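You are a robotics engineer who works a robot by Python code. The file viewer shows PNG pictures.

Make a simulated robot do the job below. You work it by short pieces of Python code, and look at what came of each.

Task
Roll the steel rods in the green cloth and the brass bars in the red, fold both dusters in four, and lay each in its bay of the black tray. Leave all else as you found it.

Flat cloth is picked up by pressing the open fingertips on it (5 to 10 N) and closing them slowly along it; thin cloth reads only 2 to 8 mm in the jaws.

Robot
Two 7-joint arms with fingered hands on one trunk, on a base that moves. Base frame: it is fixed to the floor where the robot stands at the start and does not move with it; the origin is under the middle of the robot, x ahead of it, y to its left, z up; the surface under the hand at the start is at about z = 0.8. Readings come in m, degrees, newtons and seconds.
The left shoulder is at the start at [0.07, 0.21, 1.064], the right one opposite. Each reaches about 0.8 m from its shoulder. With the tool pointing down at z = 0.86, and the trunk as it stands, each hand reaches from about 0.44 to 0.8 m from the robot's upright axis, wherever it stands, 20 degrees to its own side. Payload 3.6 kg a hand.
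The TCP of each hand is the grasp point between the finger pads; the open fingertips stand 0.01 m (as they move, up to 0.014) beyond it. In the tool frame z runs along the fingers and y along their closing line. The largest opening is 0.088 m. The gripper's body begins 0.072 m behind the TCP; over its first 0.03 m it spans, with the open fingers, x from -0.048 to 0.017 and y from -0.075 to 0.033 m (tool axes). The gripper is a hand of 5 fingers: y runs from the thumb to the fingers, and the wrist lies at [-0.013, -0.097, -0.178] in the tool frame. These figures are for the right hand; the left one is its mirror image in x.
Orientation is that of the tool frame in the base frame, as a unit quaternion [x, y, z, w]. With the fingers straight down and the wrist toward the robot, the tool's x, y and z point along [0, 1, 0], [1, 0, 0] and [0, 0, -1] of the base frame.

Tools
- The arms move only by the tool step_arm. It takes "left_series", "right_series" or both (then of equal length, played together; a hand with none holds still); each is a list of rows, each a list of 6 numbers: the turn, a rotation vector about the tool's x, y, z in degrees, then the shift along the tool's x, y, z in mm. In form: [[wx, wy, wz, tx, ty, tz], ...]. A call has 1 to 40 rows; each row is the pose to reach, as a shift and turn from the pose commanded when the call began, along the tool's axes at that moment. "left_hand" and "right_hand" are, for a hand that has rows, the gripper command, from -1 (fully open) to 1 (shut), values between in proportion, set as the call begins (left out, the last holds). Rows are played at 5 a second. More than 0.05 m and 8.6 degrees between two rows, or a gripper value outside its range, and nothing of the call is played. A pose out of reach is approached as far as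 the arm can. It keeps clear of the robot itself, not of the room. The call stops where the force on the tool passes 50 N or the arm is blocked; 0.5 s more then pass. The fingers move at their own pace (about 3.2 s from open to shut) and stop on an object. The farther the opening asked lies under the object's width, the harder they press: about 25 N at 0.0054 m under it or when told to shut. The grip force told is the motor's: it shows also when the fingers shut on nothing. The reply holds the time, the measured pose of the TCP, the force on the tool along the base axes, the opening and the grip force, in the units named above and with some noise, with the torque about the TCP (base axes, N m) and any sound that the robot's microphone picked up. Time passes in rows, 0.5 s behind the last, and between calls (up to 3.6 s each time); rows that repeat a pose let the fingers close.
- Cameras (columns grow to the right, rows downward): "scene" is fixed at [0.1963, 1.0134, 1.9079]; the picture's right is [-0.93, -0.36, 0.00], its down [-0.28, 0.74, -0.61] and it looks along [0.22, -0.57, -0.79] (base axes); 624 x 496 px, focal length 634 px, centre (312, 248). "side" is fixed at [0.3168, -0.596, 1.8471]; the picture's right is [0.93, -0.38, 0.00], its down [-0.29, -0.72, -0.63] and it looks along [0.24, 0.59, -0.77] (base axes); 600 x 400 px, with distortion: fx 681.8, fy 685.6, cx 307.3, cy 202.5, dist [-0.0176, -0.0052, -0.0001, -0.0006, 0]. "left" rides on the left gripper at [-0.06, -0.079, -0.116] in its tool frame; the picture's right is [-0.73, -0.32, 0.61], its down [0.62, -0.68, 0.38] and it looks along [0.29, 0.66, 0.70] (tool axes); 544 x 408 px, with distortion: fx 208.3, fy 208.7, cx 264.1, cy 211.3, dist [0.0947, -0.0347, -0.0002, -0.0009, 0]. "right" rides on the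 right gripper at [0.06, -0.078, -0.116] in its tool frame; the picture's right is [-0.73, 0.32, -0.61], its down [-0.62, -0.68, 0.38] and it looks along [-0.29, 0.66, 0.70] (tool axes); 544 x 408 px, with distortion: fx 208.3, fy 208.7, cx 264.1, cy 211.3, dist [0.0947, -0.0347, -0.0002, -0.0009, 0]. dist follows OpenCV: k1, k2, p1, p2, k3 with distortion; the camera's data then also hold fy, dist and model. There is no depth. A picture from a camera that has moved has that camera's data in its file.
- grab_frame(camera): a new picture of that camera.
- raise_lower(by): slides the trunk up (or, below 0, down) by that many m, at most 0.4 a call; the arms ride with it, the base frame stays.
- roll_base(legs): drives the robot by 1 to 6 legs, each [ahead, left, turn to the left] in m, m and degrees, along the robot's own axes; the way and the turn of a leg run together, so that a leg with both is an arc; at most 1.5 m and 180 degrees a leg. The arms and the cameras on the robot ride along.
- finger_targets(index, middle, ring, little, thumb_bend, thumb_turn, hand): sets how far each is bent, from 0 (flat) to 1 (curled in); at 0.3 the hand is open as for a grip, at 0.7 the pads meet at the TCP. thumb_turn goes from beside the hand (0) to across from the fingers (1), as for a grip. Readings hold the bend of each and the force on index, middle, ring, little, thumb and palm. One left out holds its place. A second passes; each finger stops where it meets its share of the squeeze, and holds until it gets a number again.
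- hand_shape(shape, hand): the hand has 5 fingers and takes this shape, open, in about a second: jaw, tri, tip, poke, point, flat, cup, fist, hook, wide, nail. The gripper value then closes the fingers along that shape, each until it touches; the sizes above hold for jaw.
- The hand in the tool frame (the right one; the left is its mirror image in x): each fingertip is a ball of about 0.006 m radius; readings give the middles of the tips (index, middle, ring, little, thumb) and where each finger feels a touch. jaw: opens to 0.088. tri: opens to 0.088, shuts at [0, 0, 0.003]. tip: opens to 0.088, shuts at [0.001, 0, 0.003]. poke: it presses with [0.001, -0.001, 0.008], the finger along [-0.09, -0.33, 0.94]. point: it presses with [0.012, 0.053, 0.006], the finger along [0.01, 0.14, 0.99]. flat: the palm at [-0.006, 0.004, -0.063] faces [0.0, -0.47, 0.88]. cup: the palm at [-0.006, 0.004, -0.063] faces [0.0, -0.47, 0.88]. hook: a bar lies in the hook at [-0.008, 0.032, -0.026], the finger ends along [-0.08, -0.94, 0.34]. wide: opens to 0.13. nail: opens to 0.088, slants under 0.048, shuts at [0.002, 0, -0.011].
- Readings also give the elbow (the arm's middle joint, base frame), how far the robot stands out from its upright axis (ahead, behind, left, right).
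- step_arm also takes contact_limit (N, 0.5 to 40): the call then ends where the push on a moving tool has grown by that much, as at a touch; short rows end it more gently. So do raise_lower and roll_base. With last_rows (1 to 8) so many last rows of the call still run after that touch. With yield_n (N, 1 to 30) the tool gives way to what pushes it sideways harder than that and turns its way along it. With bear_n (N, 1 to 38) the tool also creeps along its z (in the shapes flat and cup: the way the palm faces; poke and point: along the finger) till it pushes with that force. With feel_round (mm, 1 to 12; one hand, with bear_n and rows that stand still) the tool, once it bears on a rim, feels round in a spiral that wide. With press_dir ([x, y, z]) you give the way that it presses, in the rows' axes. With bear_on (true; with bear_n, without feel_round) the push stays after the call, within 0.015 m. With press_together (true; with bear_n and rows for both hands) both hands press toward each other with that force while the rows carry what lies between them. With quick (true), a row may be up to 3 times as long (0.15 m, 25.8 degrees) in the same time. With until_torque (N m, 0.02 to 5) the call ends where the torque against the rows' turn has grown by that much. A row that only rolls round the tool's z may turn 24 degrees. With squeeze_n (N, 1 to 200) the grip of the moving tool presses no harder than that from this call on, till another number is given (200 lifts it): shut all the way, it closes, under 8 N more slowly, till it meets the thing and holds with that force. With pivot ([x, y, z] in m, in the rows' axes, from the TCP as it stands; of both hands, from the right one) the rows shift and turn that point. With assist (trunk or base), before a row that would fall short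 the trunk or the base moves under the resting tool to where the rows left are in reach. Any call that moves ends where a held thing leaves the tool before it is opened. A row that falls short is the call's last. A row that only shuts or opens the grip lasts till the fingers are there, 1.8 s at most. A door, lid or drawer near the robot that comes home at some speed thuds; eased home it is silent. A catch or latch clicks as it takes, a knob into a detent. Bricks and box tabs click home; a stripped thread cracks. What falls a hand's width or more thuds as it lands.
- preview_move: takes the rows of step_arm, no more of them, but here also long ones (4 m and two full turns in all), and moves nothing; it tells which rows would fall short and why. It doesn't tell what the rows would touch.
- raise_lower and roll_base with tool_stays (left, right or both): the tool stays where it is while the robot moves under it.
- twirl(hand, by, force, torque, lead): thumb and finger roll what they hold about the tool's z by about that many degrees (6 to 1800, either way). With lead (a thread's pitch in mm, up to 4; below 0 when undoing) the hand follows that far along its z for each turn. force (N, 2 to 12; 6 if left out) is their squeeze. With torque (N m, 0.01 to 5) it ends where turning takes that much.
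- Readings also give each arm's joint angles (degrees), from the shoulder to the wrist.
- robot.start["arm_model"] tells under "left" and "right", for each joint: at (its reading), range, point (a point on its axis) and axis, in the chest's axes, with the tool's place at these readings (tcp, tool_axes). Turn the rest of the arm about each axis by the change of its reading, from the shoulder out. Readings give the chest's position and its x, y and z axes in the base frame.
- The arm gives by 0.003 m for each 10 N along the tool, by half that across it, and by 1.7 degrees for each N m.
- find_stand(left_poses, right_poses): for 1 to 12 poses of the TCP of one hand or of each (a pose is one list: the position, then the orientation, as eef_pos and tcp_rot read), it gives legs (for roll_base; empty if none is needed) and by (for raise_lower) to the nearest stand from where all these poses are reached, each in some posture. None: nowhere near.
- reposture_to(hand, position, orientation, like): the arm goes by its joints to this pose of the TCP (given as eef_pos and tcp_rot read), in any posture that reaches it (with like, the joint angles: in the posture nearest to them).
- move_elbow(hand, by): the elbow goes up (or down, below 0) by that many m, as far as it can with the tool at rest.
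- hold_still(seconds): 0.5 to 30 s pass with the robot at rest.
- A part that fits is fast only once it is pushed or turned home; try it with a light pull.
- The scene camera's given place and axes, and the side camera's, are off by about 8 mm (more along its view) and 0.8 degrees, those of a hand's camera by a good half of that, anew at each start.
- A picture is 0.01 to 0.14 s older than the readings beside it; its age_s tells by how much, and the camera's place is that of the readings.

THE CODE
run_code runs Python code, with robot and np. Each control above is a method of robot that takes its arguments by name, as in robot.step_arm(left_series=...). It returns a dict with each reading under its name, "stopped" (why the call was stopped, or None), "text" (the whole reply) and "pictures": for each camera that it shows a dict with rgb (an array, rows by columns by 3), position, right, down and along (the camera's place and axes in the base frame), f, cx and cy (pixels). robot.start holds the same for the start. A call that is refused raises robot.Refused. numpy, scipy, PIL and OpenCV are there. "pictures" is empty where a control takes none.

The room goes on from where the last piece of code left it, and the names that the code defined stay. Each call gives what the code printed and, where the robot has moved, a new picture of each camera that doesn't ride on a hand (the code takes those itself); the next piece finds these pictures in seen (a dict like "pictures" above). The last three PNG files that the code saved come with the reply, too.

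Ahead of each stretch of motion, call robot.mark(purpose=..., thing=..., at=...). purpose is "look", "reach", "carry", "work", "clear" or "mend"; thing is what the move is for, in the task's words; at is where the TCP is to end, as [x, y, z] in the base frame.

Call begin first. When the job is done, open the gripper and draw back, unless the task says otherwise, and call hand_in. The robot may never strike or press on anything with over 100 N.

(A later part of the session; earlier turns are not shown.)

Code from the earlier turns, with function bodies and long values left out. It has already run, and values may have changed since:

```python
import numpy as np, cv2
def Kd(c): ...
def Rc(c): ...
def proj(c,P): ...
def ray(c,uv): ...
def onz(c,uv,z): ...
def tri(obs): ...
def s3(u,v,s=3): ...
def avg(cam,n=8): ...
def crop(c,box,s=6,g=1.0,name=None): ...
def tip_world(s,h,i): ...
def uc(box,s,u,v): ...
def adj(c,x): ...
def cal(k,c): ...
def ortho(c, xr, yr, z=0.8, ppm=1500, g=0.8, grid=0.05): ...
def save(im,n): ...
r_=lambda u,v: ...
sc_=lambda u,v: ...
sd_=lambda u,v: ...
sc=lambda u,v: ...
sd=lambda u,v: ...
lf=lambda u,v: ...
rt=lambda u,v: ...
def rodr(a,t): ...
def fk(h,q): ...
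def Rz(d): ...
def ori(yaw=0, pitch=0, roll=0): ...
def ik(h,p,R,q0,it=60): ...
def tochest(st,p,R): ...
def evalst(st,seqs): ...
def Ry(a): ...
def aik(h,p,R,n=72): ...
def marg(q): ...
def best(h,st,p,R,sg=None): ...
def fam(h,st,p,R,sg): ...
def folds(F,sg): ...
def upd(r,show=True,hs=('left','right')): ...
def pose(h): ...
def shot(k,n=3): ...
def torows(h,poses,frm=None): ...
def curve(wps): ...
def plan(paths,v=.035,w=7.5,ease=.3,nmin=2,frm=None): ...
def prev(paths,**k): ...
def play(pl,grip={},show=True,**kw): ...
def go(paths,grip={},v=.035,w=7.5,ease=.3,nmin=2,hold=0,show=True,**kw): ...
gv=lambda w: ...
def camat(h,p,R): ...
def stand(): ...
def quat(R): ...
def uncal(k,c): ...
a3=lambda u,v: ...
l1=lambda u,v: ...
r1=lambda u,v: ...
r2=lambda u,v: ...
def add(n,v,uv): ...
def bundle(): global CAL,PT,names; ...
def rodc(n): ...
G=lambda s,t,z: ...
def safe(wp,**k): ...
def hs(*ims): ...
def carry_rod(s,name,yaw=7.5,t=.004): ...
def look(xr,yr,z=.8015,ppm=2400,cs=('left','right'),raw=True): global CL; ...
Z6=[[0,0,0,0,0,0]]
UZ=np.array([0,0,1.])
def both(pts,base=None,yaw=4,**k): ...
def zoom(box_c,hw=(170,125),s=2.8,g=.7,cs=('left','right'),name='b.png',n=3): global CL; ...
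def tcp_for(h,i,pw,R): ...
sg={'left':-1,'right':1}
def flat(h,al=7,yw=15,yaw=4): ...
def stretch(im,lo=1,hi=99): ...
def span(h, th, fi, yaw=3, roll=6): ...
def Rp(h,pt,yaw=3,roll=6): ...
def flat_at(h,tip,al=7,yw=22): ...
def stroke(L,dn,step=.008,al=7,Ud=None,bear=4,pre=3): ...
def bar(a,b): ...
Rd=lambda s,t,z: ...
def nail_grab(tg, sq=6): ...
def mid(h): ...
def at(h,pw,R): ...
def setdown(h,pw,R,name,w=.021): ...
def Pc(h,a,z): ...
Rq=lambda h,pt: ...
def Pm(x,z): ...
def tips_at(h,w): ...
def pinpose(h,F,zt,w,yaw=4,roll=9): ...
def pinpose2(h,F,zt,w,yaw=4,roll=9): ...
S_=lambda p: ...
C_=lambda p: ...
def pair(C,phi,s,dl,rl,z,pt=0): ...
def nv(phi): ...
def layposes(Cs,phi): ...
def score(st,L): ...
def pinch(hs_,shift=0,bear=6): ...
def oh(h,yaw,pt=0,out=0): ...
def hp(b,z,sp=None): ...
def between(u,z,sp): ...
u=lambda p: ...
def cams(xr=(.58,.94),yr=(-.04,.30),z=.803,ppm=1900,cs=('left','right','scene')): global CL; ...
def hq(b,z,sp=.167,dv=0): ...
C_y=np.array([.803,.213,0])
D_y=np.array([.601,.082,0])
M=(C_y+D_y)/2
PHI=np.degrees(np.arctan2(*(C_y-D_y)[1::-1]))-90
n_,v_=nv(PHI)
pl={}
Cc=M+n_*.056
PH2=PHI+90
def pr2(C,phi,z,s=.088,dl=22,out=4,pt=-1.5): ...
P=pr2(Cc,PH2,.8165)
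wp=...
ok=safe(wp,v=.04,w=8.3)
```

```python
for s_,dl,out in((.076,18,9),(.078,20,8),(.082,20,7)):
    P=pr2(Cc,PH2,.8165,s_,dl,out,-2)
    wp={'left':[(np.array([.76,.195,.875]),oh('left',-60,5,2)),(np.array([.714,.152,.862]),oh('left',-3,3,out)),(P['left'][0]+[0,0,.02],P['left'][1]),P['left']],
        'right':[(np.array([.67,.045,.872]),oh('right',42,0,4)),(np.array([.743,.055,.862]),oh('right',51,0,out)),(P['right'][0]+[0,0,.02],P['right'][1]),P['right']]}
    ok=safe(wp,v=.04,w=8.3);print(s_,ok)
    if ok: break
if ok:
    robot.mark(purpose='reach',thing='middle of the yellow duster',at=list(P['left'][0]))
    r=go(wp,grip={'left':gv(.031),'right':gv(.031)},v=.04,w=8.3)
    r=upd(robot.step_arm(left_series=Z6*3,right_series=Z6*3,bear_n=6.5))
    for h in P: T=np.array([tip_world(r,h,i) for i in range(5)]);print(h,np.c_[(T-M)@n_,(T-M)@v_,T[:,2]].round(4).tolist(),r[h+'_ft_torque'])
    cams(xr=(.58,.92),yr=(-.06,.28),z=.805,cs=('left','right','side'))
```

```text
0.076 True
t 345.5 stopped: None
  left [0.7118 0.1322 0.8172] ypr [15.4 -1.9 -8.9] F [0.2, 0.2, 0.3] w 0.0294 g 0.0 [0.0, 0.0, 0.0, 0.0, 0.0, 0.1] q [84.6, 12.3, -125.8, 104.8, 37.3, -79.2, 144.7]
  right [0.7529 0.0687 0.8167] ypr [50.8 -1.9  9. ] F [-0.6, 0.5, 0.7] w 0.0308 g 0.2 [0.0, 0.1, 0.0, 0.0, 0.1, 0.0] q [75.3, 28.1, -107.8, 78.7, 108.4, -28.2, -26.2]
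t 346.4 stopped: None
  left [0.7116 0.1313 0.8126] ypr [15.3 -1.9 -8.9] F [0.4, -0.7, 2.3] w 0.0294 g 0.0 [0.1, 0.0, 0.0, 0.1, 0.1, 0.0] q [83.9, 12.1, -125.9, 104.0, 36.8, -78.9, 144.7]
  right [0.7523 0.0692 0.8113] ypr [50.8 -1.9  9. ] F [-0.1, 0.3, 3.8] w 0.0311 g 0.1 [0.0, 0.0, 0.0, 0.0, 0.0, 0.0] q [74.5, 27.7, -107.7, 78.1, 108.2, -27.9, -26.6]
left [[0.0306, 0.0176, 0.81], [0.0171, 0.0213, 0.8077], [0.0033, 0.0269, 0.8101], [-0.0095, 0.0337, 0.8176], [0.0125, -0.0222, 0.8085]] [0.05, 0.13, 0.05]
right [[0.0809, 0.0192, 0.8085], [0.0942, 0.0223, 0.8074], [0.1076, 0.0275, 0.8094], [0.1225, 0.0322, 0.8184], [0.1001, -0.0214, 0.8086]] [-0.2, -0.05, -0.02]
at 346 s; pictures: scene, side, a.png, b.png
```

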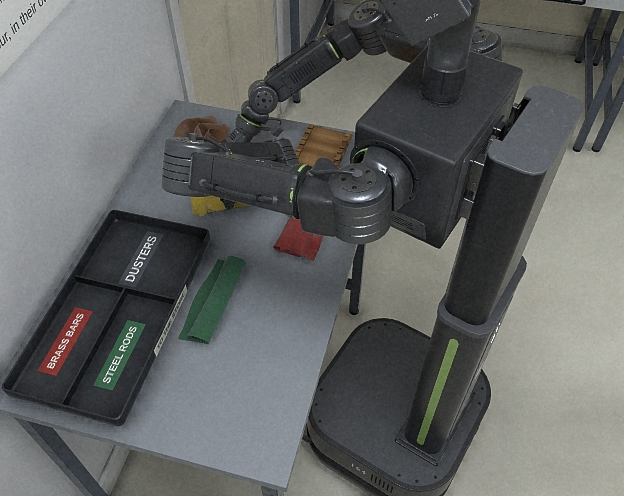

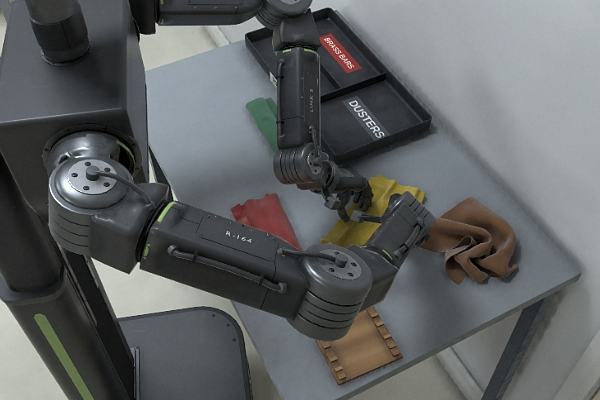

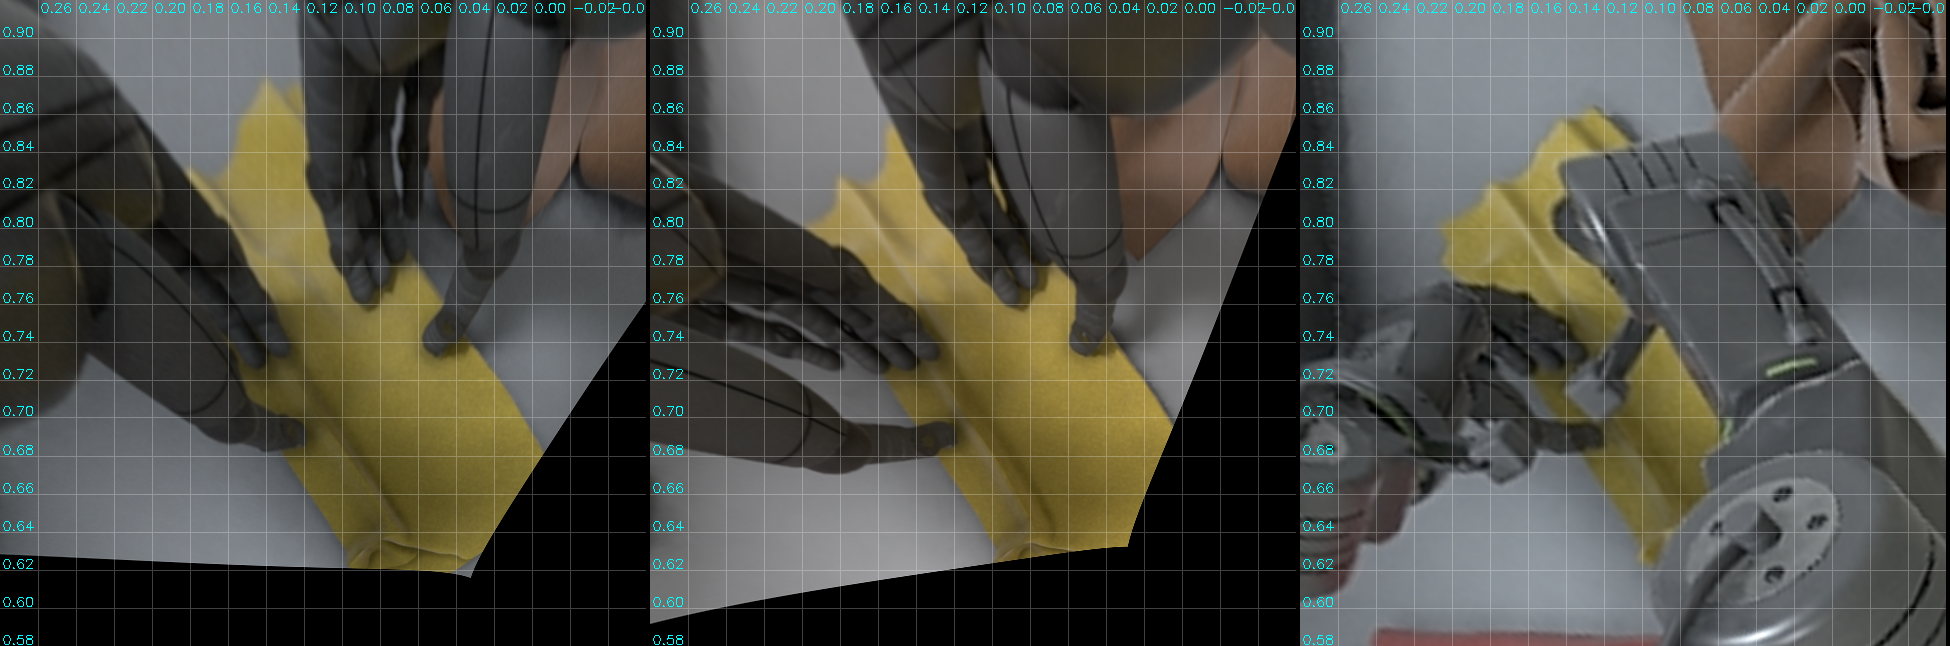

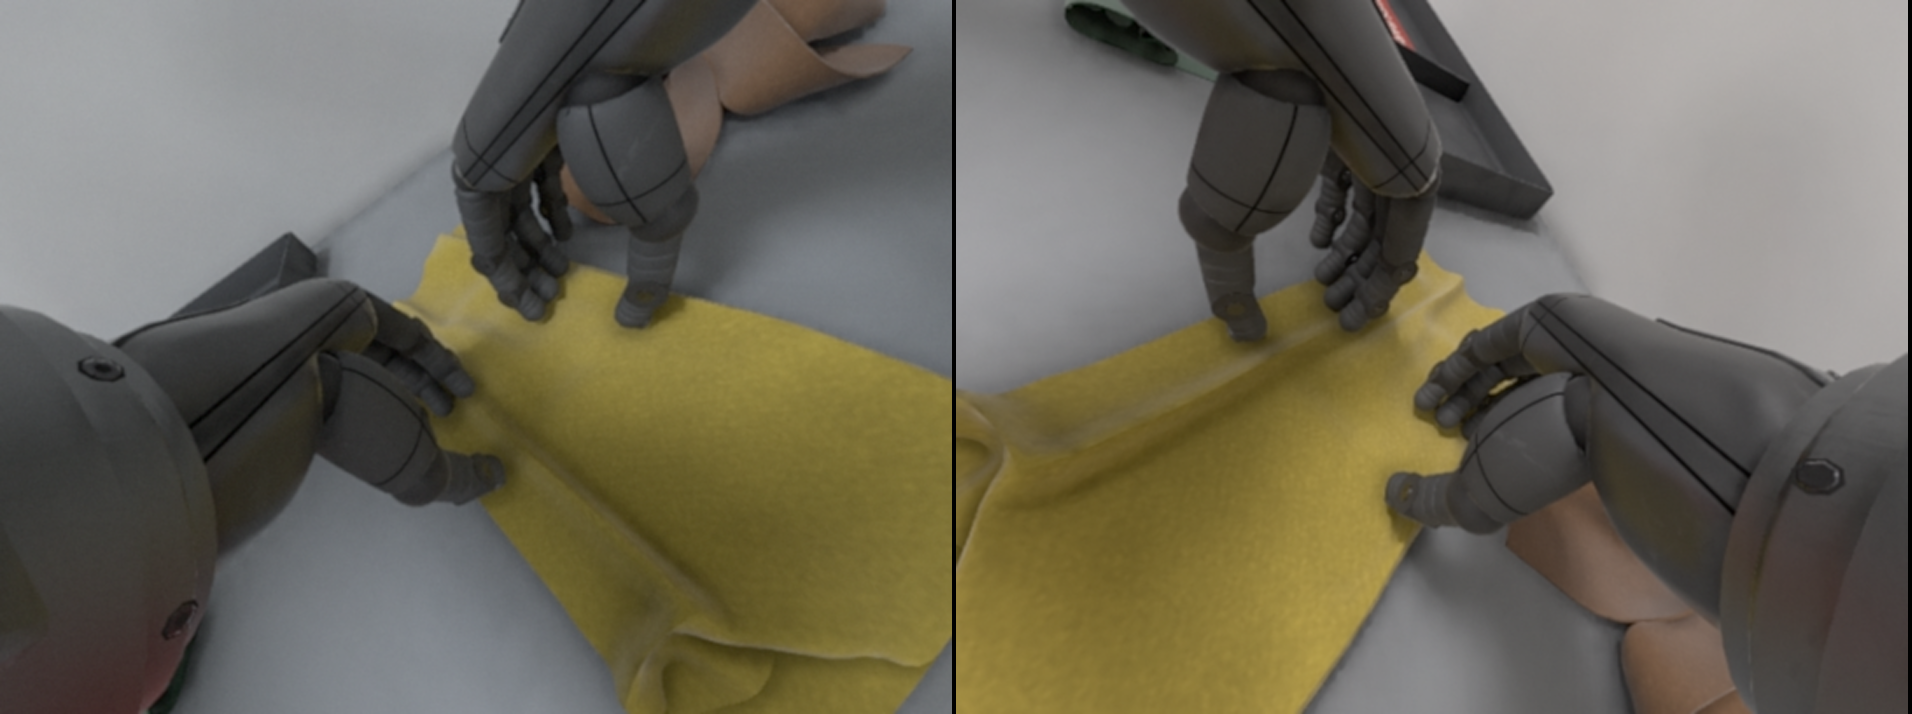

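```python
r=upd(robot.step_arm(left_series=Z6*2,right_series=Z6*2,bear_n=7))
for h in P: T=np.array([tip_world(r,h,i) for i in range(5)]);print(h,T[:,2].round(4).tolist(),r[h+'_ft_torque'])
robot.mark(purpose='work',thing='fold the yellow duster again',at=list(pose('left')[0]))
r=upd(robot.step_arm(left_series=Z6*11,right_series=Z6*11,left_hand=1,right_hand=1,bear_n=7,squeeze_n=7))
for h in P: T=np.array([tip_world(r,h,i) for i in range(5)]);print(h,np.c_[(T-M)@n_,(T-M)@v_,T[:,2]].round(4).tolist())
zoom(Cc+UZ*.81,hw=(150,115),s=3.1,g=.7,n=3)
```

```text
t 347.5 stopped: None
  left [0.7112 0.1307 0.812 ] ypr [15.4 -1.9 -8.9] F [0.0, 0.1, 6.3] w 0.0311 g 0.0 [0.1, 0.0, 0.0, 0.1, 0.0, 0.0] q [83.7, 11.9, -125.8, 103.6, 36.8, -78.7, 144.5]
  right [0.7528 0.0692 0.8116] ypr [50.8 -1.9  8.8] F [0.2, -0.2, 8.2] w 0.0291 g 0.1 [0.1, 0.0, 0.0, 0.0, 0.1, 0.1] q [74.4, 27.6, -107.4, 77.6, 108.4, -28.1, -27.0]
left [0.8094, 0.8087, 0.8095, 0.817, 0.8084] [0.1, 0.12, 0.08]
right [0.8087, 0.8077, 0.8098, 0.8188, 0.8081] [-0.16, -0.01, 0.01]
t 351.5 stopped: None
  left [0.7116 0.1301 0.8122] ypr [15.3 -1.9 -8.9] F [-1.0, -0.5, 7.0] w 0.0 g 7.1 [0.0, 0.1, 0.1, 0.0, 0.1, 0.0] q [83.7, 12.0, -125.7, 103.5, 36.8, -78.7, 144.4]
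  right [0.7523 0.0696 0.8115] ypr [50.8 -2.   8.9] F [-1.4, -0.1, 8.0] w 0.0 g 7.3 [0.1, 0.0, 0.0, 0.1, 0.0, 0.0] q [74.3, 27.6, -107.4, 77.7, 108.4, -28.1, -26.9]
left [[0.0258, -0.0014, 0.8103], [0.0126, 0.0034, 0.8076], [-0.0029, 0.0041, 0.8077], [-0.0148, 0.0092, 0.8165], [0.0177, -0.0113, 0.8095]]
right [[0.0846, 0.0015, 0.8081], [0.0986, 0.0086, 0.8072], [0.1152, 0.0055, 0.8086], [0.1284, 0.011, 0.8153], [0.094, -0.0085, 0.8082]]
left box 146 94 s 3.1
right box 82 100 s 3.1
at 352 s; pictures: scene, side, b.png
```

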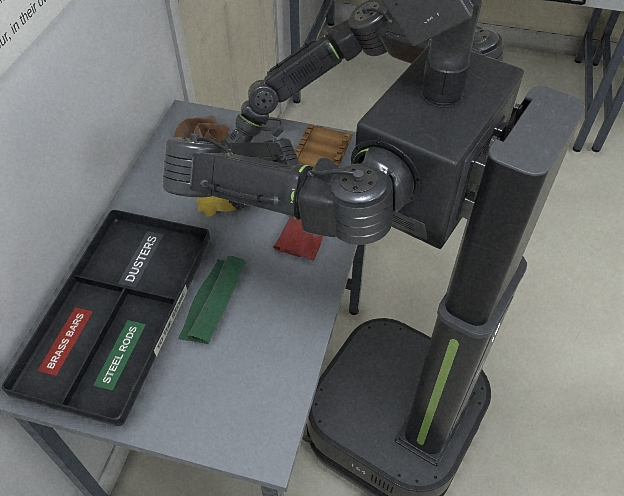

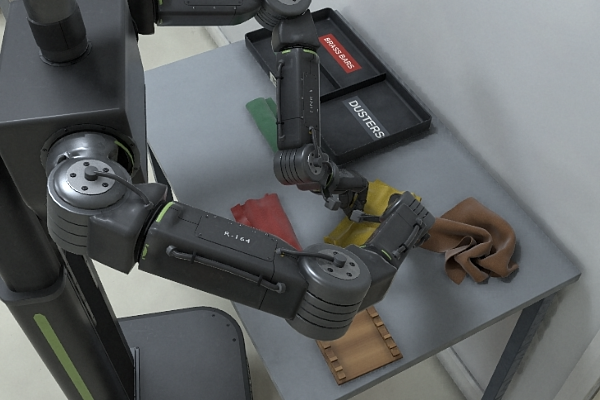

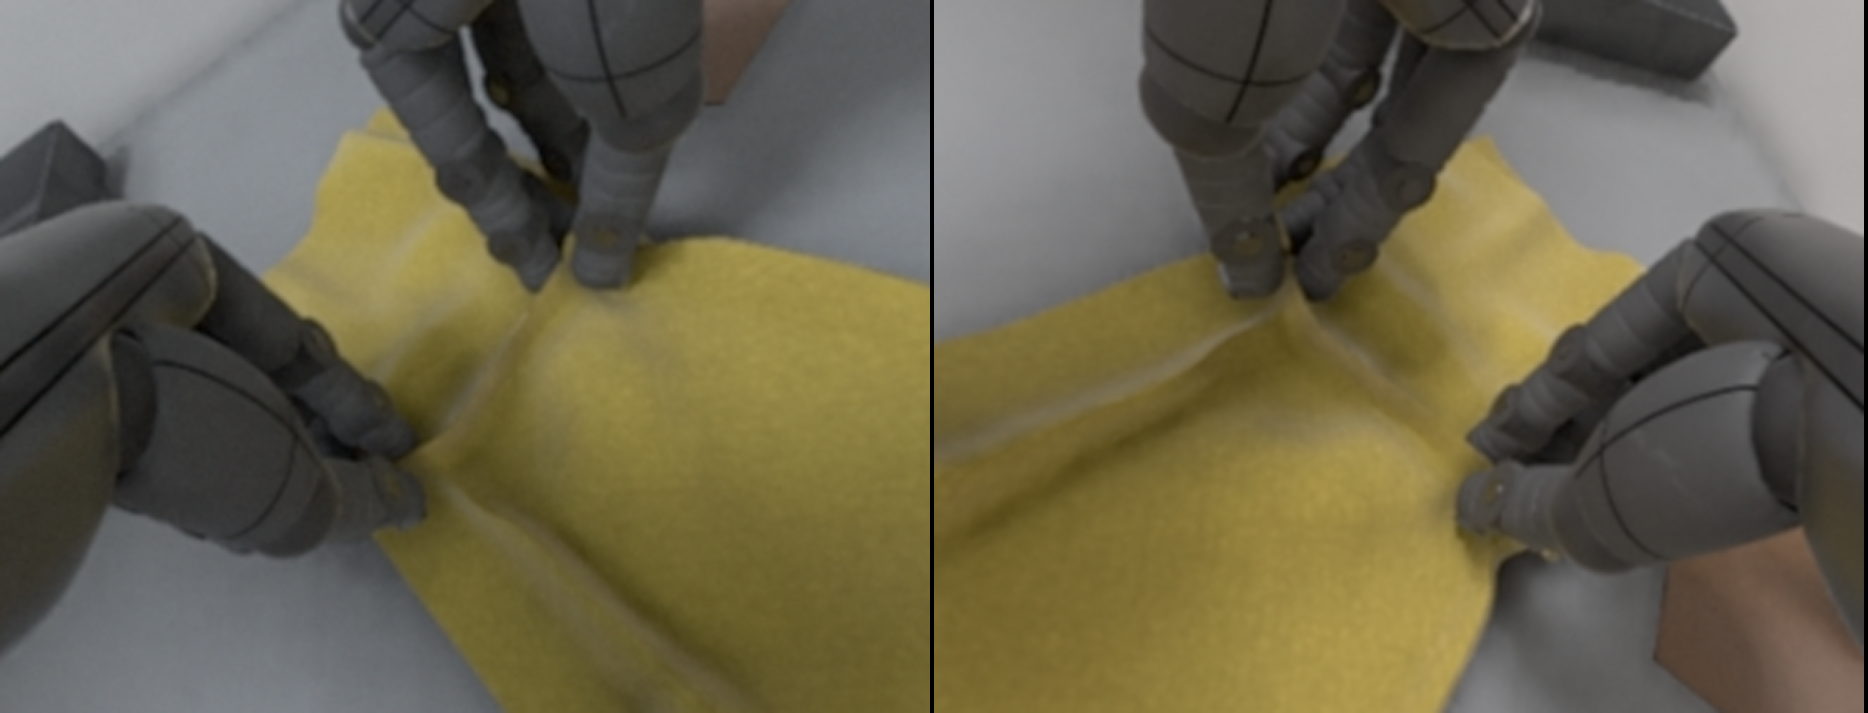

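```python
pL,RL=pose('left');pR,RR=pose('right');C0=(pL+pR)/2
wp={'left':[(pL+UZ*.012,RL)],'right':[(pR+UZ*.012,RR)]}
for dxy,ph,z,pt in(((.002,.001),31,.87,3),((.02,.012),24,.925,5),((.06,.03),16,.95,3)):
    P=pr2(C0+np.r_[dxy,0],ph,z,.076,18,9,pt)
    for h in P: wp[h].append(P[h])
if safe(wp,v=.02):
    robot.mark(purpose='work',thing='fold the yellow duster again',at=list(wp['left'][-1][0]))
    r=go(wp,grip={'left':1,'right':1},v=.02,squeeze_n=11)
    c1=shot('scene');c2=shot('side');cl=shot('left');cr=shot('right')
    save(hs(crop(cl,(0,0,544,408),1.75,.75),crop(cr,(0,0,544,408),1.75,.75)),'b.png')
    pc=(pose('left')[0]+pose('right')[0])/2-UZ*.06
    m=proj(c2,pc)[0].astype(int);m1=proj(c1,pc)[0].astype(int)
    save(hs(crop(c2,(m[0]-70,max(0,m[1]-70),m[0]+70,m[1]+70),6,.8),crop(c1,(m1[0]-70,m1[1]-70,m1[0]+70,m1[1]+70),6,.8)),'a.png')
```

```text
t 354.4 stopped: None
  left [0.7818 0.1671 0.9481] ypr [-2.4  2.9 -9.2] F [0.6, -2.7, -0.3] w 0.0 g 10.9 [0.1, 0.0, 0.0, 0.1, 0.1, 0.0] q [105.3, 30.2, -122.8, 110.3, 54.0, -58.0, 109.6]
  right [0.8027 0.0944 0.947 ] ypr [34.6  2.9  9.1] F [-1.3, 2.8, -0.3] w 0.0 g 10.8 [0.0, 0.0, 0.1, 0.0, 0.0, 0.1] q [95.8, 21.7, -113.1, 81.8, 101.3, -35.0, 11.6]
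at 355 s; pictures: scene, side, b.png, a.png
```

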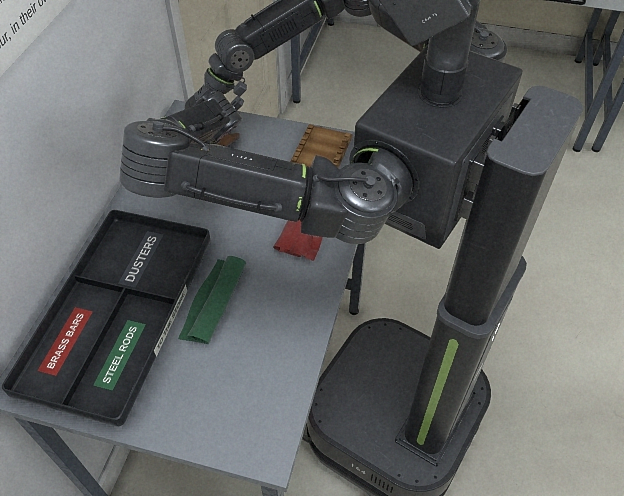

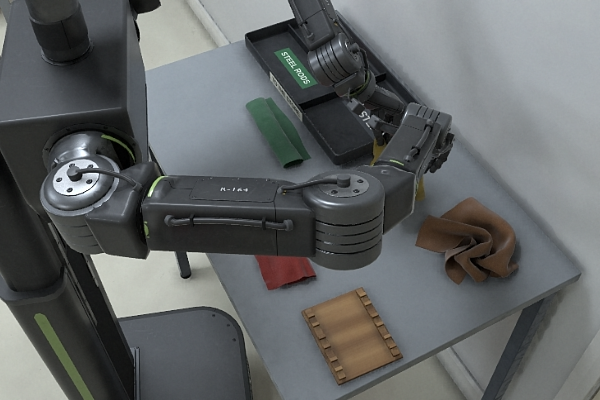

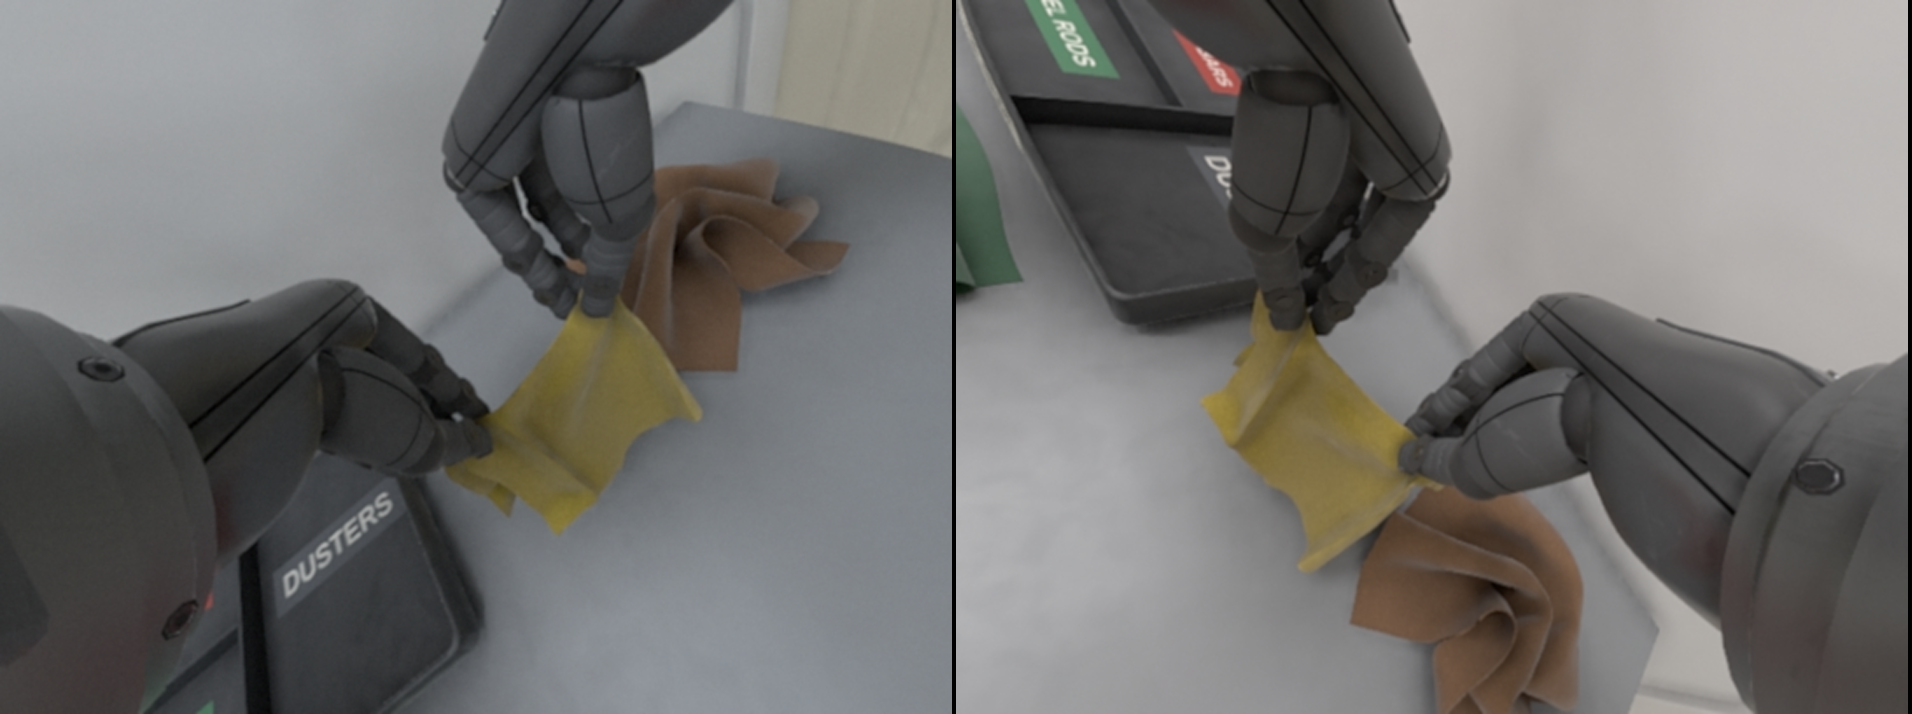

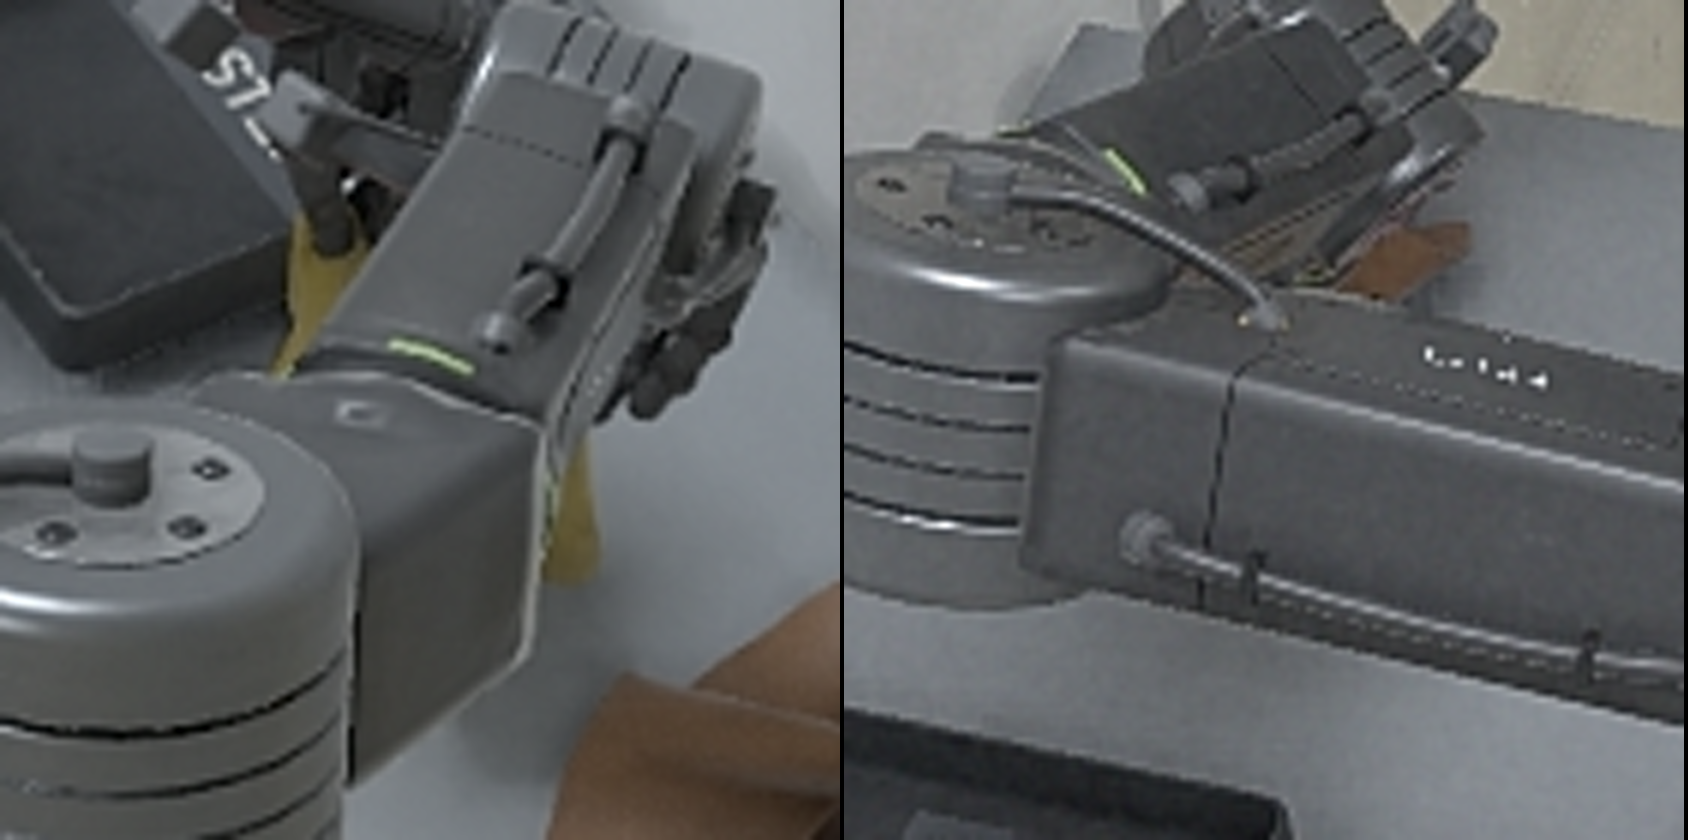

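```python
for nme,a,b in(('nearL',(560,533),(1203-956,403)),('nearR',(700,418),(1308-956,570)),('farL',(512,515),(1235-956,365))):
    print(nme,tri([(cl,u(a)),(cr,u(b))]))
wp={'left':[],'right':[]};YC=.175
for x,y,ph,z,pt in((.87,.16,9,.95,-6),(.955,YC,5,.932,-15),(.945,YC,4,.912,-14),(.905,YC,4,.886,-9),(.868,YC,4,.852,-4),(.838,YC,4,.824,0)):
    P=pr2((x,y),ph,z,.0745,18,9,pt)
    for h in P: wp[h].append(P[h])
print(safe(wp,v=.02),len(plan(wp,v=.02)['left']))
```

```text
nearL (array([0.7468, 0.1699, 0.8593]), [array([-0.7, -0.6]), array([-0.8,  0.5])])
nearR (array([0.7713, 0.0633, 0.8163]), [array([-1.6, -0.9]), array([-1.3,  1.4])])
farL (array([0.772 , 0.1933, 0.8467]), [array([-0.4, -0.3]), array([-0.4,  0.3])])
True 29
at 356 s; pictures: scene, side
```

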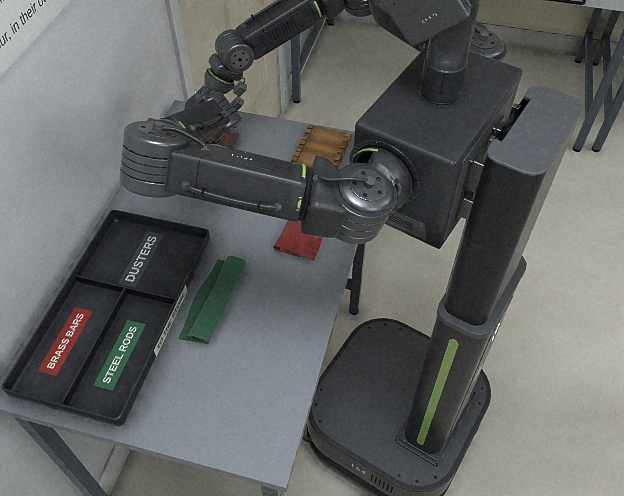

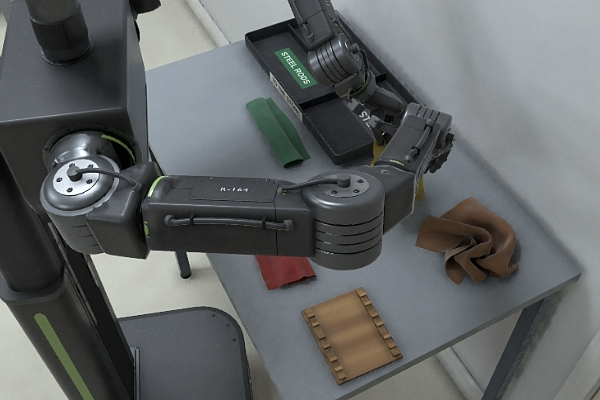

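```python
wp={'left':[],'right':[]}
for x,y,ph,z,pt in((.87,.165,9,.955,-6),(.953,YC,5,.945,-15),(.942,YC,4,.920,-14),(.897,YC,4,.903,-9),(.862,YC,4,.862,-4),(.830,YC,4,.828,0)):
    P=pr2((x,y),ph,z,.0745,18,9,pt)
    for h in P: wp[h].append(P[h])
if safe(wp,v=.023):
    robot.mark(purpose='work',thing='fold the yellow duster again',at=list(wp['left'][-1][0]))
    r=go(wp,v=.023)
    cams(xr=(.76,1.02),yr=(.04,.30),z=.808,ppm=2400)
```

```text
t 362.3 stopped: None
  left [0.8276 0.2126 0.8272] ypr [-14.2  -0.3  -9. ] F [0.5, -2.7, 0.8] w 0.0 g 11.0 [0.1, 0.0, 0.1, 0.0, 0.0, 0.1] q [86.3, 35.8, -122.9, 94.9, 34.3, -39.0, 98.3]
  right [0.8324 0.1367 0.8271] ypr [21.8  0.   9. ] F [-0.9, 2.3, 0.2] w 0.0 g 10.6 [0.1, 0.0, 0.0, 0.0, 0.1, 0.0] q [81.1, 9.1, -116.6, 66.2, 74.8, -24.5, 40.9]
at 362 s; pictures: scene, side, a.png, b.png
```

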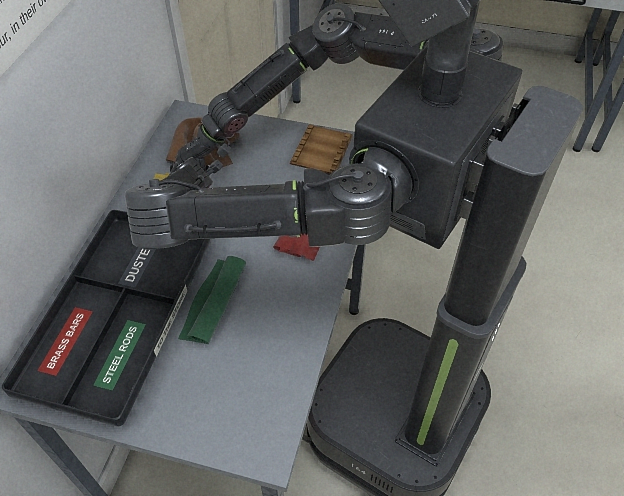

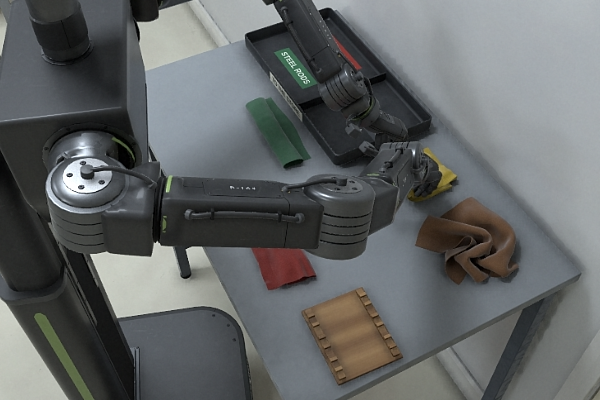

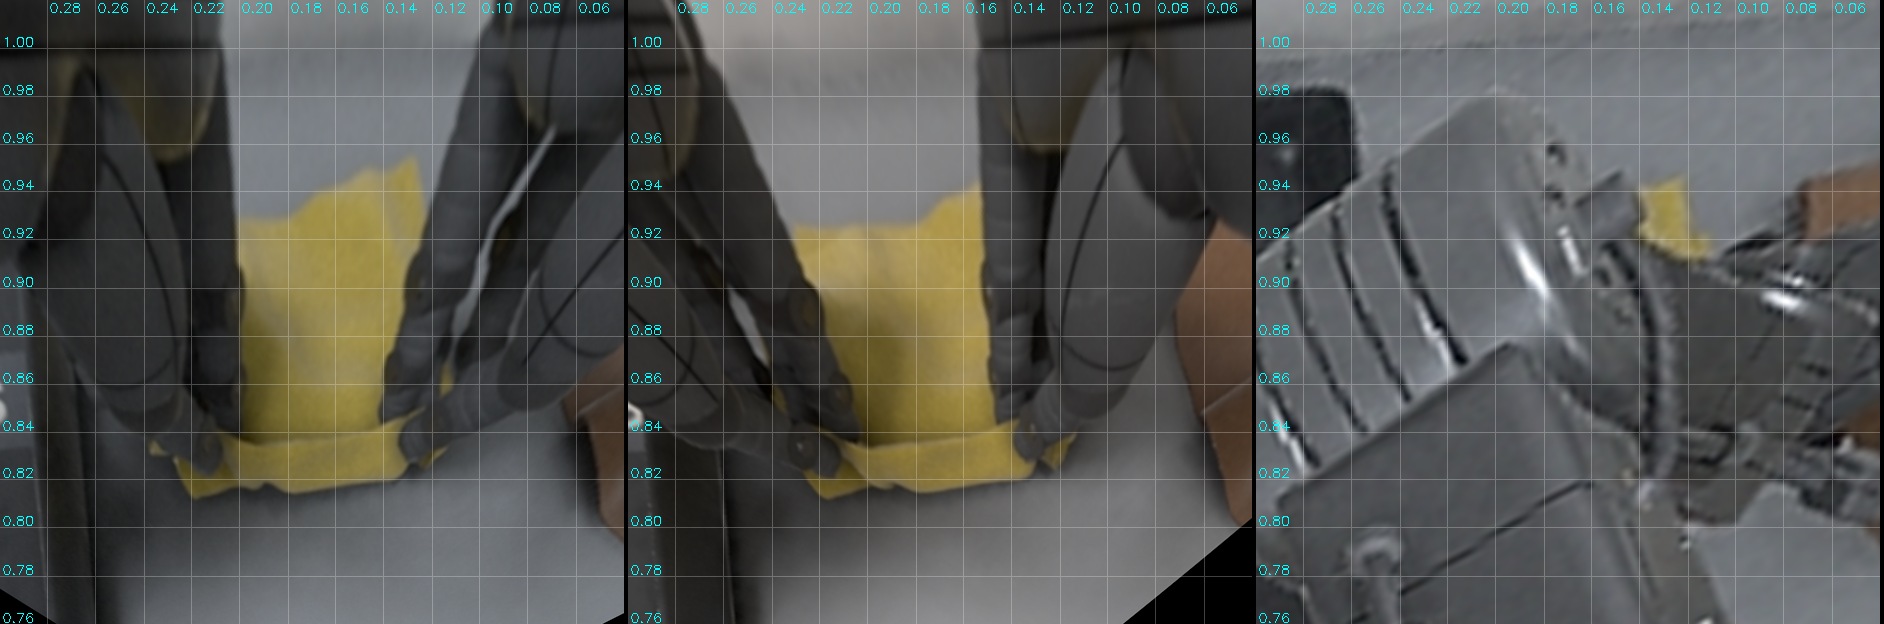

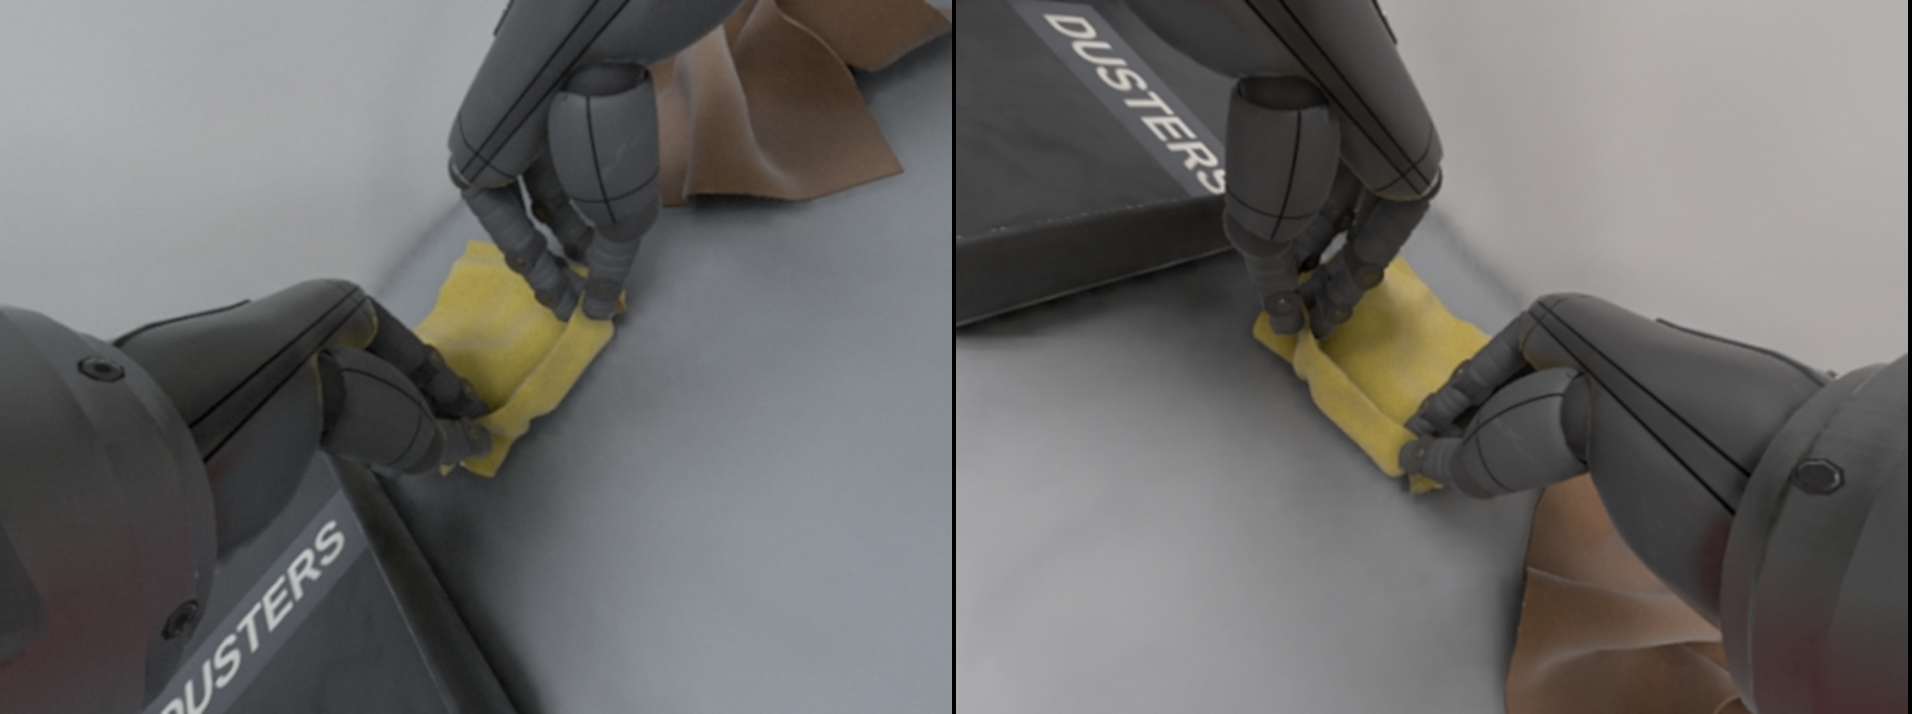

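```python
pl={'left':[],'right':[]}
for x,z,pt in((.828,.826,-3),(.825,.825,-6),(.822,.825,-8),(.819,.826,-8),(.816,.834,-6),(.813,.852,-3),(.812,.868,0)):
    P=pr2((x,YC),4,z,.0745,18,9,pt)
    for h in P: pl[h].append(P[h])
robot.mark(purpose='clear',thing='yellow duster',at=list(pl['left'][-1][0]))
r=play(pl,grip={'left':gv(.027),'right':gv(.027)})
wp={'right':[(np.array([.795,.085,.878]),oh('right',10,0,5)),(np.array([.785,.022,.868]),oh('right',0,0,0))],
    'left':[(np.array([.84,.205,.885]),oh('left',-45,0,4)),(np.array([.895,.15,.885]),oh('left',-78,0,0))]}
if safe(wp,v=.04,w=8.3):
    robot.mark(purpose='reach',thing='corners of the brown duster',at=[.808,.026,.812])
    r=go(wp,v=.04,w=8.3)
    cams(xr=(.74,1.02),yr=(-.12,.28),z=.804,ppm=1600,cs=('left','right','side'))
```

```text
t 364.3 stopped: None
  left [0.8092 0.2126 0.8682] ypr [-14.1   0.   -9. ] F [0.2, 0.2, -0.2] w 0.0274 g 0.0 [0.0, 0.1, 0.0, 0.1, 0.0, 0.0] q [91.8, 39.2, -122.2, 103.8, 38.2, -44.1, 96.9]
  right [0.8139 0.1382 0.8683] ypr [21.9  0.1  8.9] F [0.0, 1.2, 0.1] w 0.0283 g 0.1 [0.1, 0.1, 0.1, 0.0, 0.0, 0.1] q [86.0, 14.0, -114.3, 78.0, 68.6, -29.9, 49.1]
t 368.3 stopped: None
  right [0.7859 0.0211 0.8679] ypr [ 0.3 -0.1 -0.1] F [0.2, 1.1, 0.8] w 0.0283 g 0.1 [0.0, 0.1, 0.0, 0.0, 0.1, 0.0] q [87.3, 28.2, -114.7, 95.1, 43.5, -49.3, 78.9]
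  left [0.8957 0.1494 0.8844] ypr [-77.9   0.2  -0.4] F [-0.2, 0.3, 0.2] w 0.0274 g 0.0 [0.1, 0.0, 0.1, 0.0, 0.1, 0.0] q [79.5, 21.5, -98.4, 51.3, 118.3, -46.2, -49.1]
at 368 s; pictures: scene, side, a.png, b.png
```

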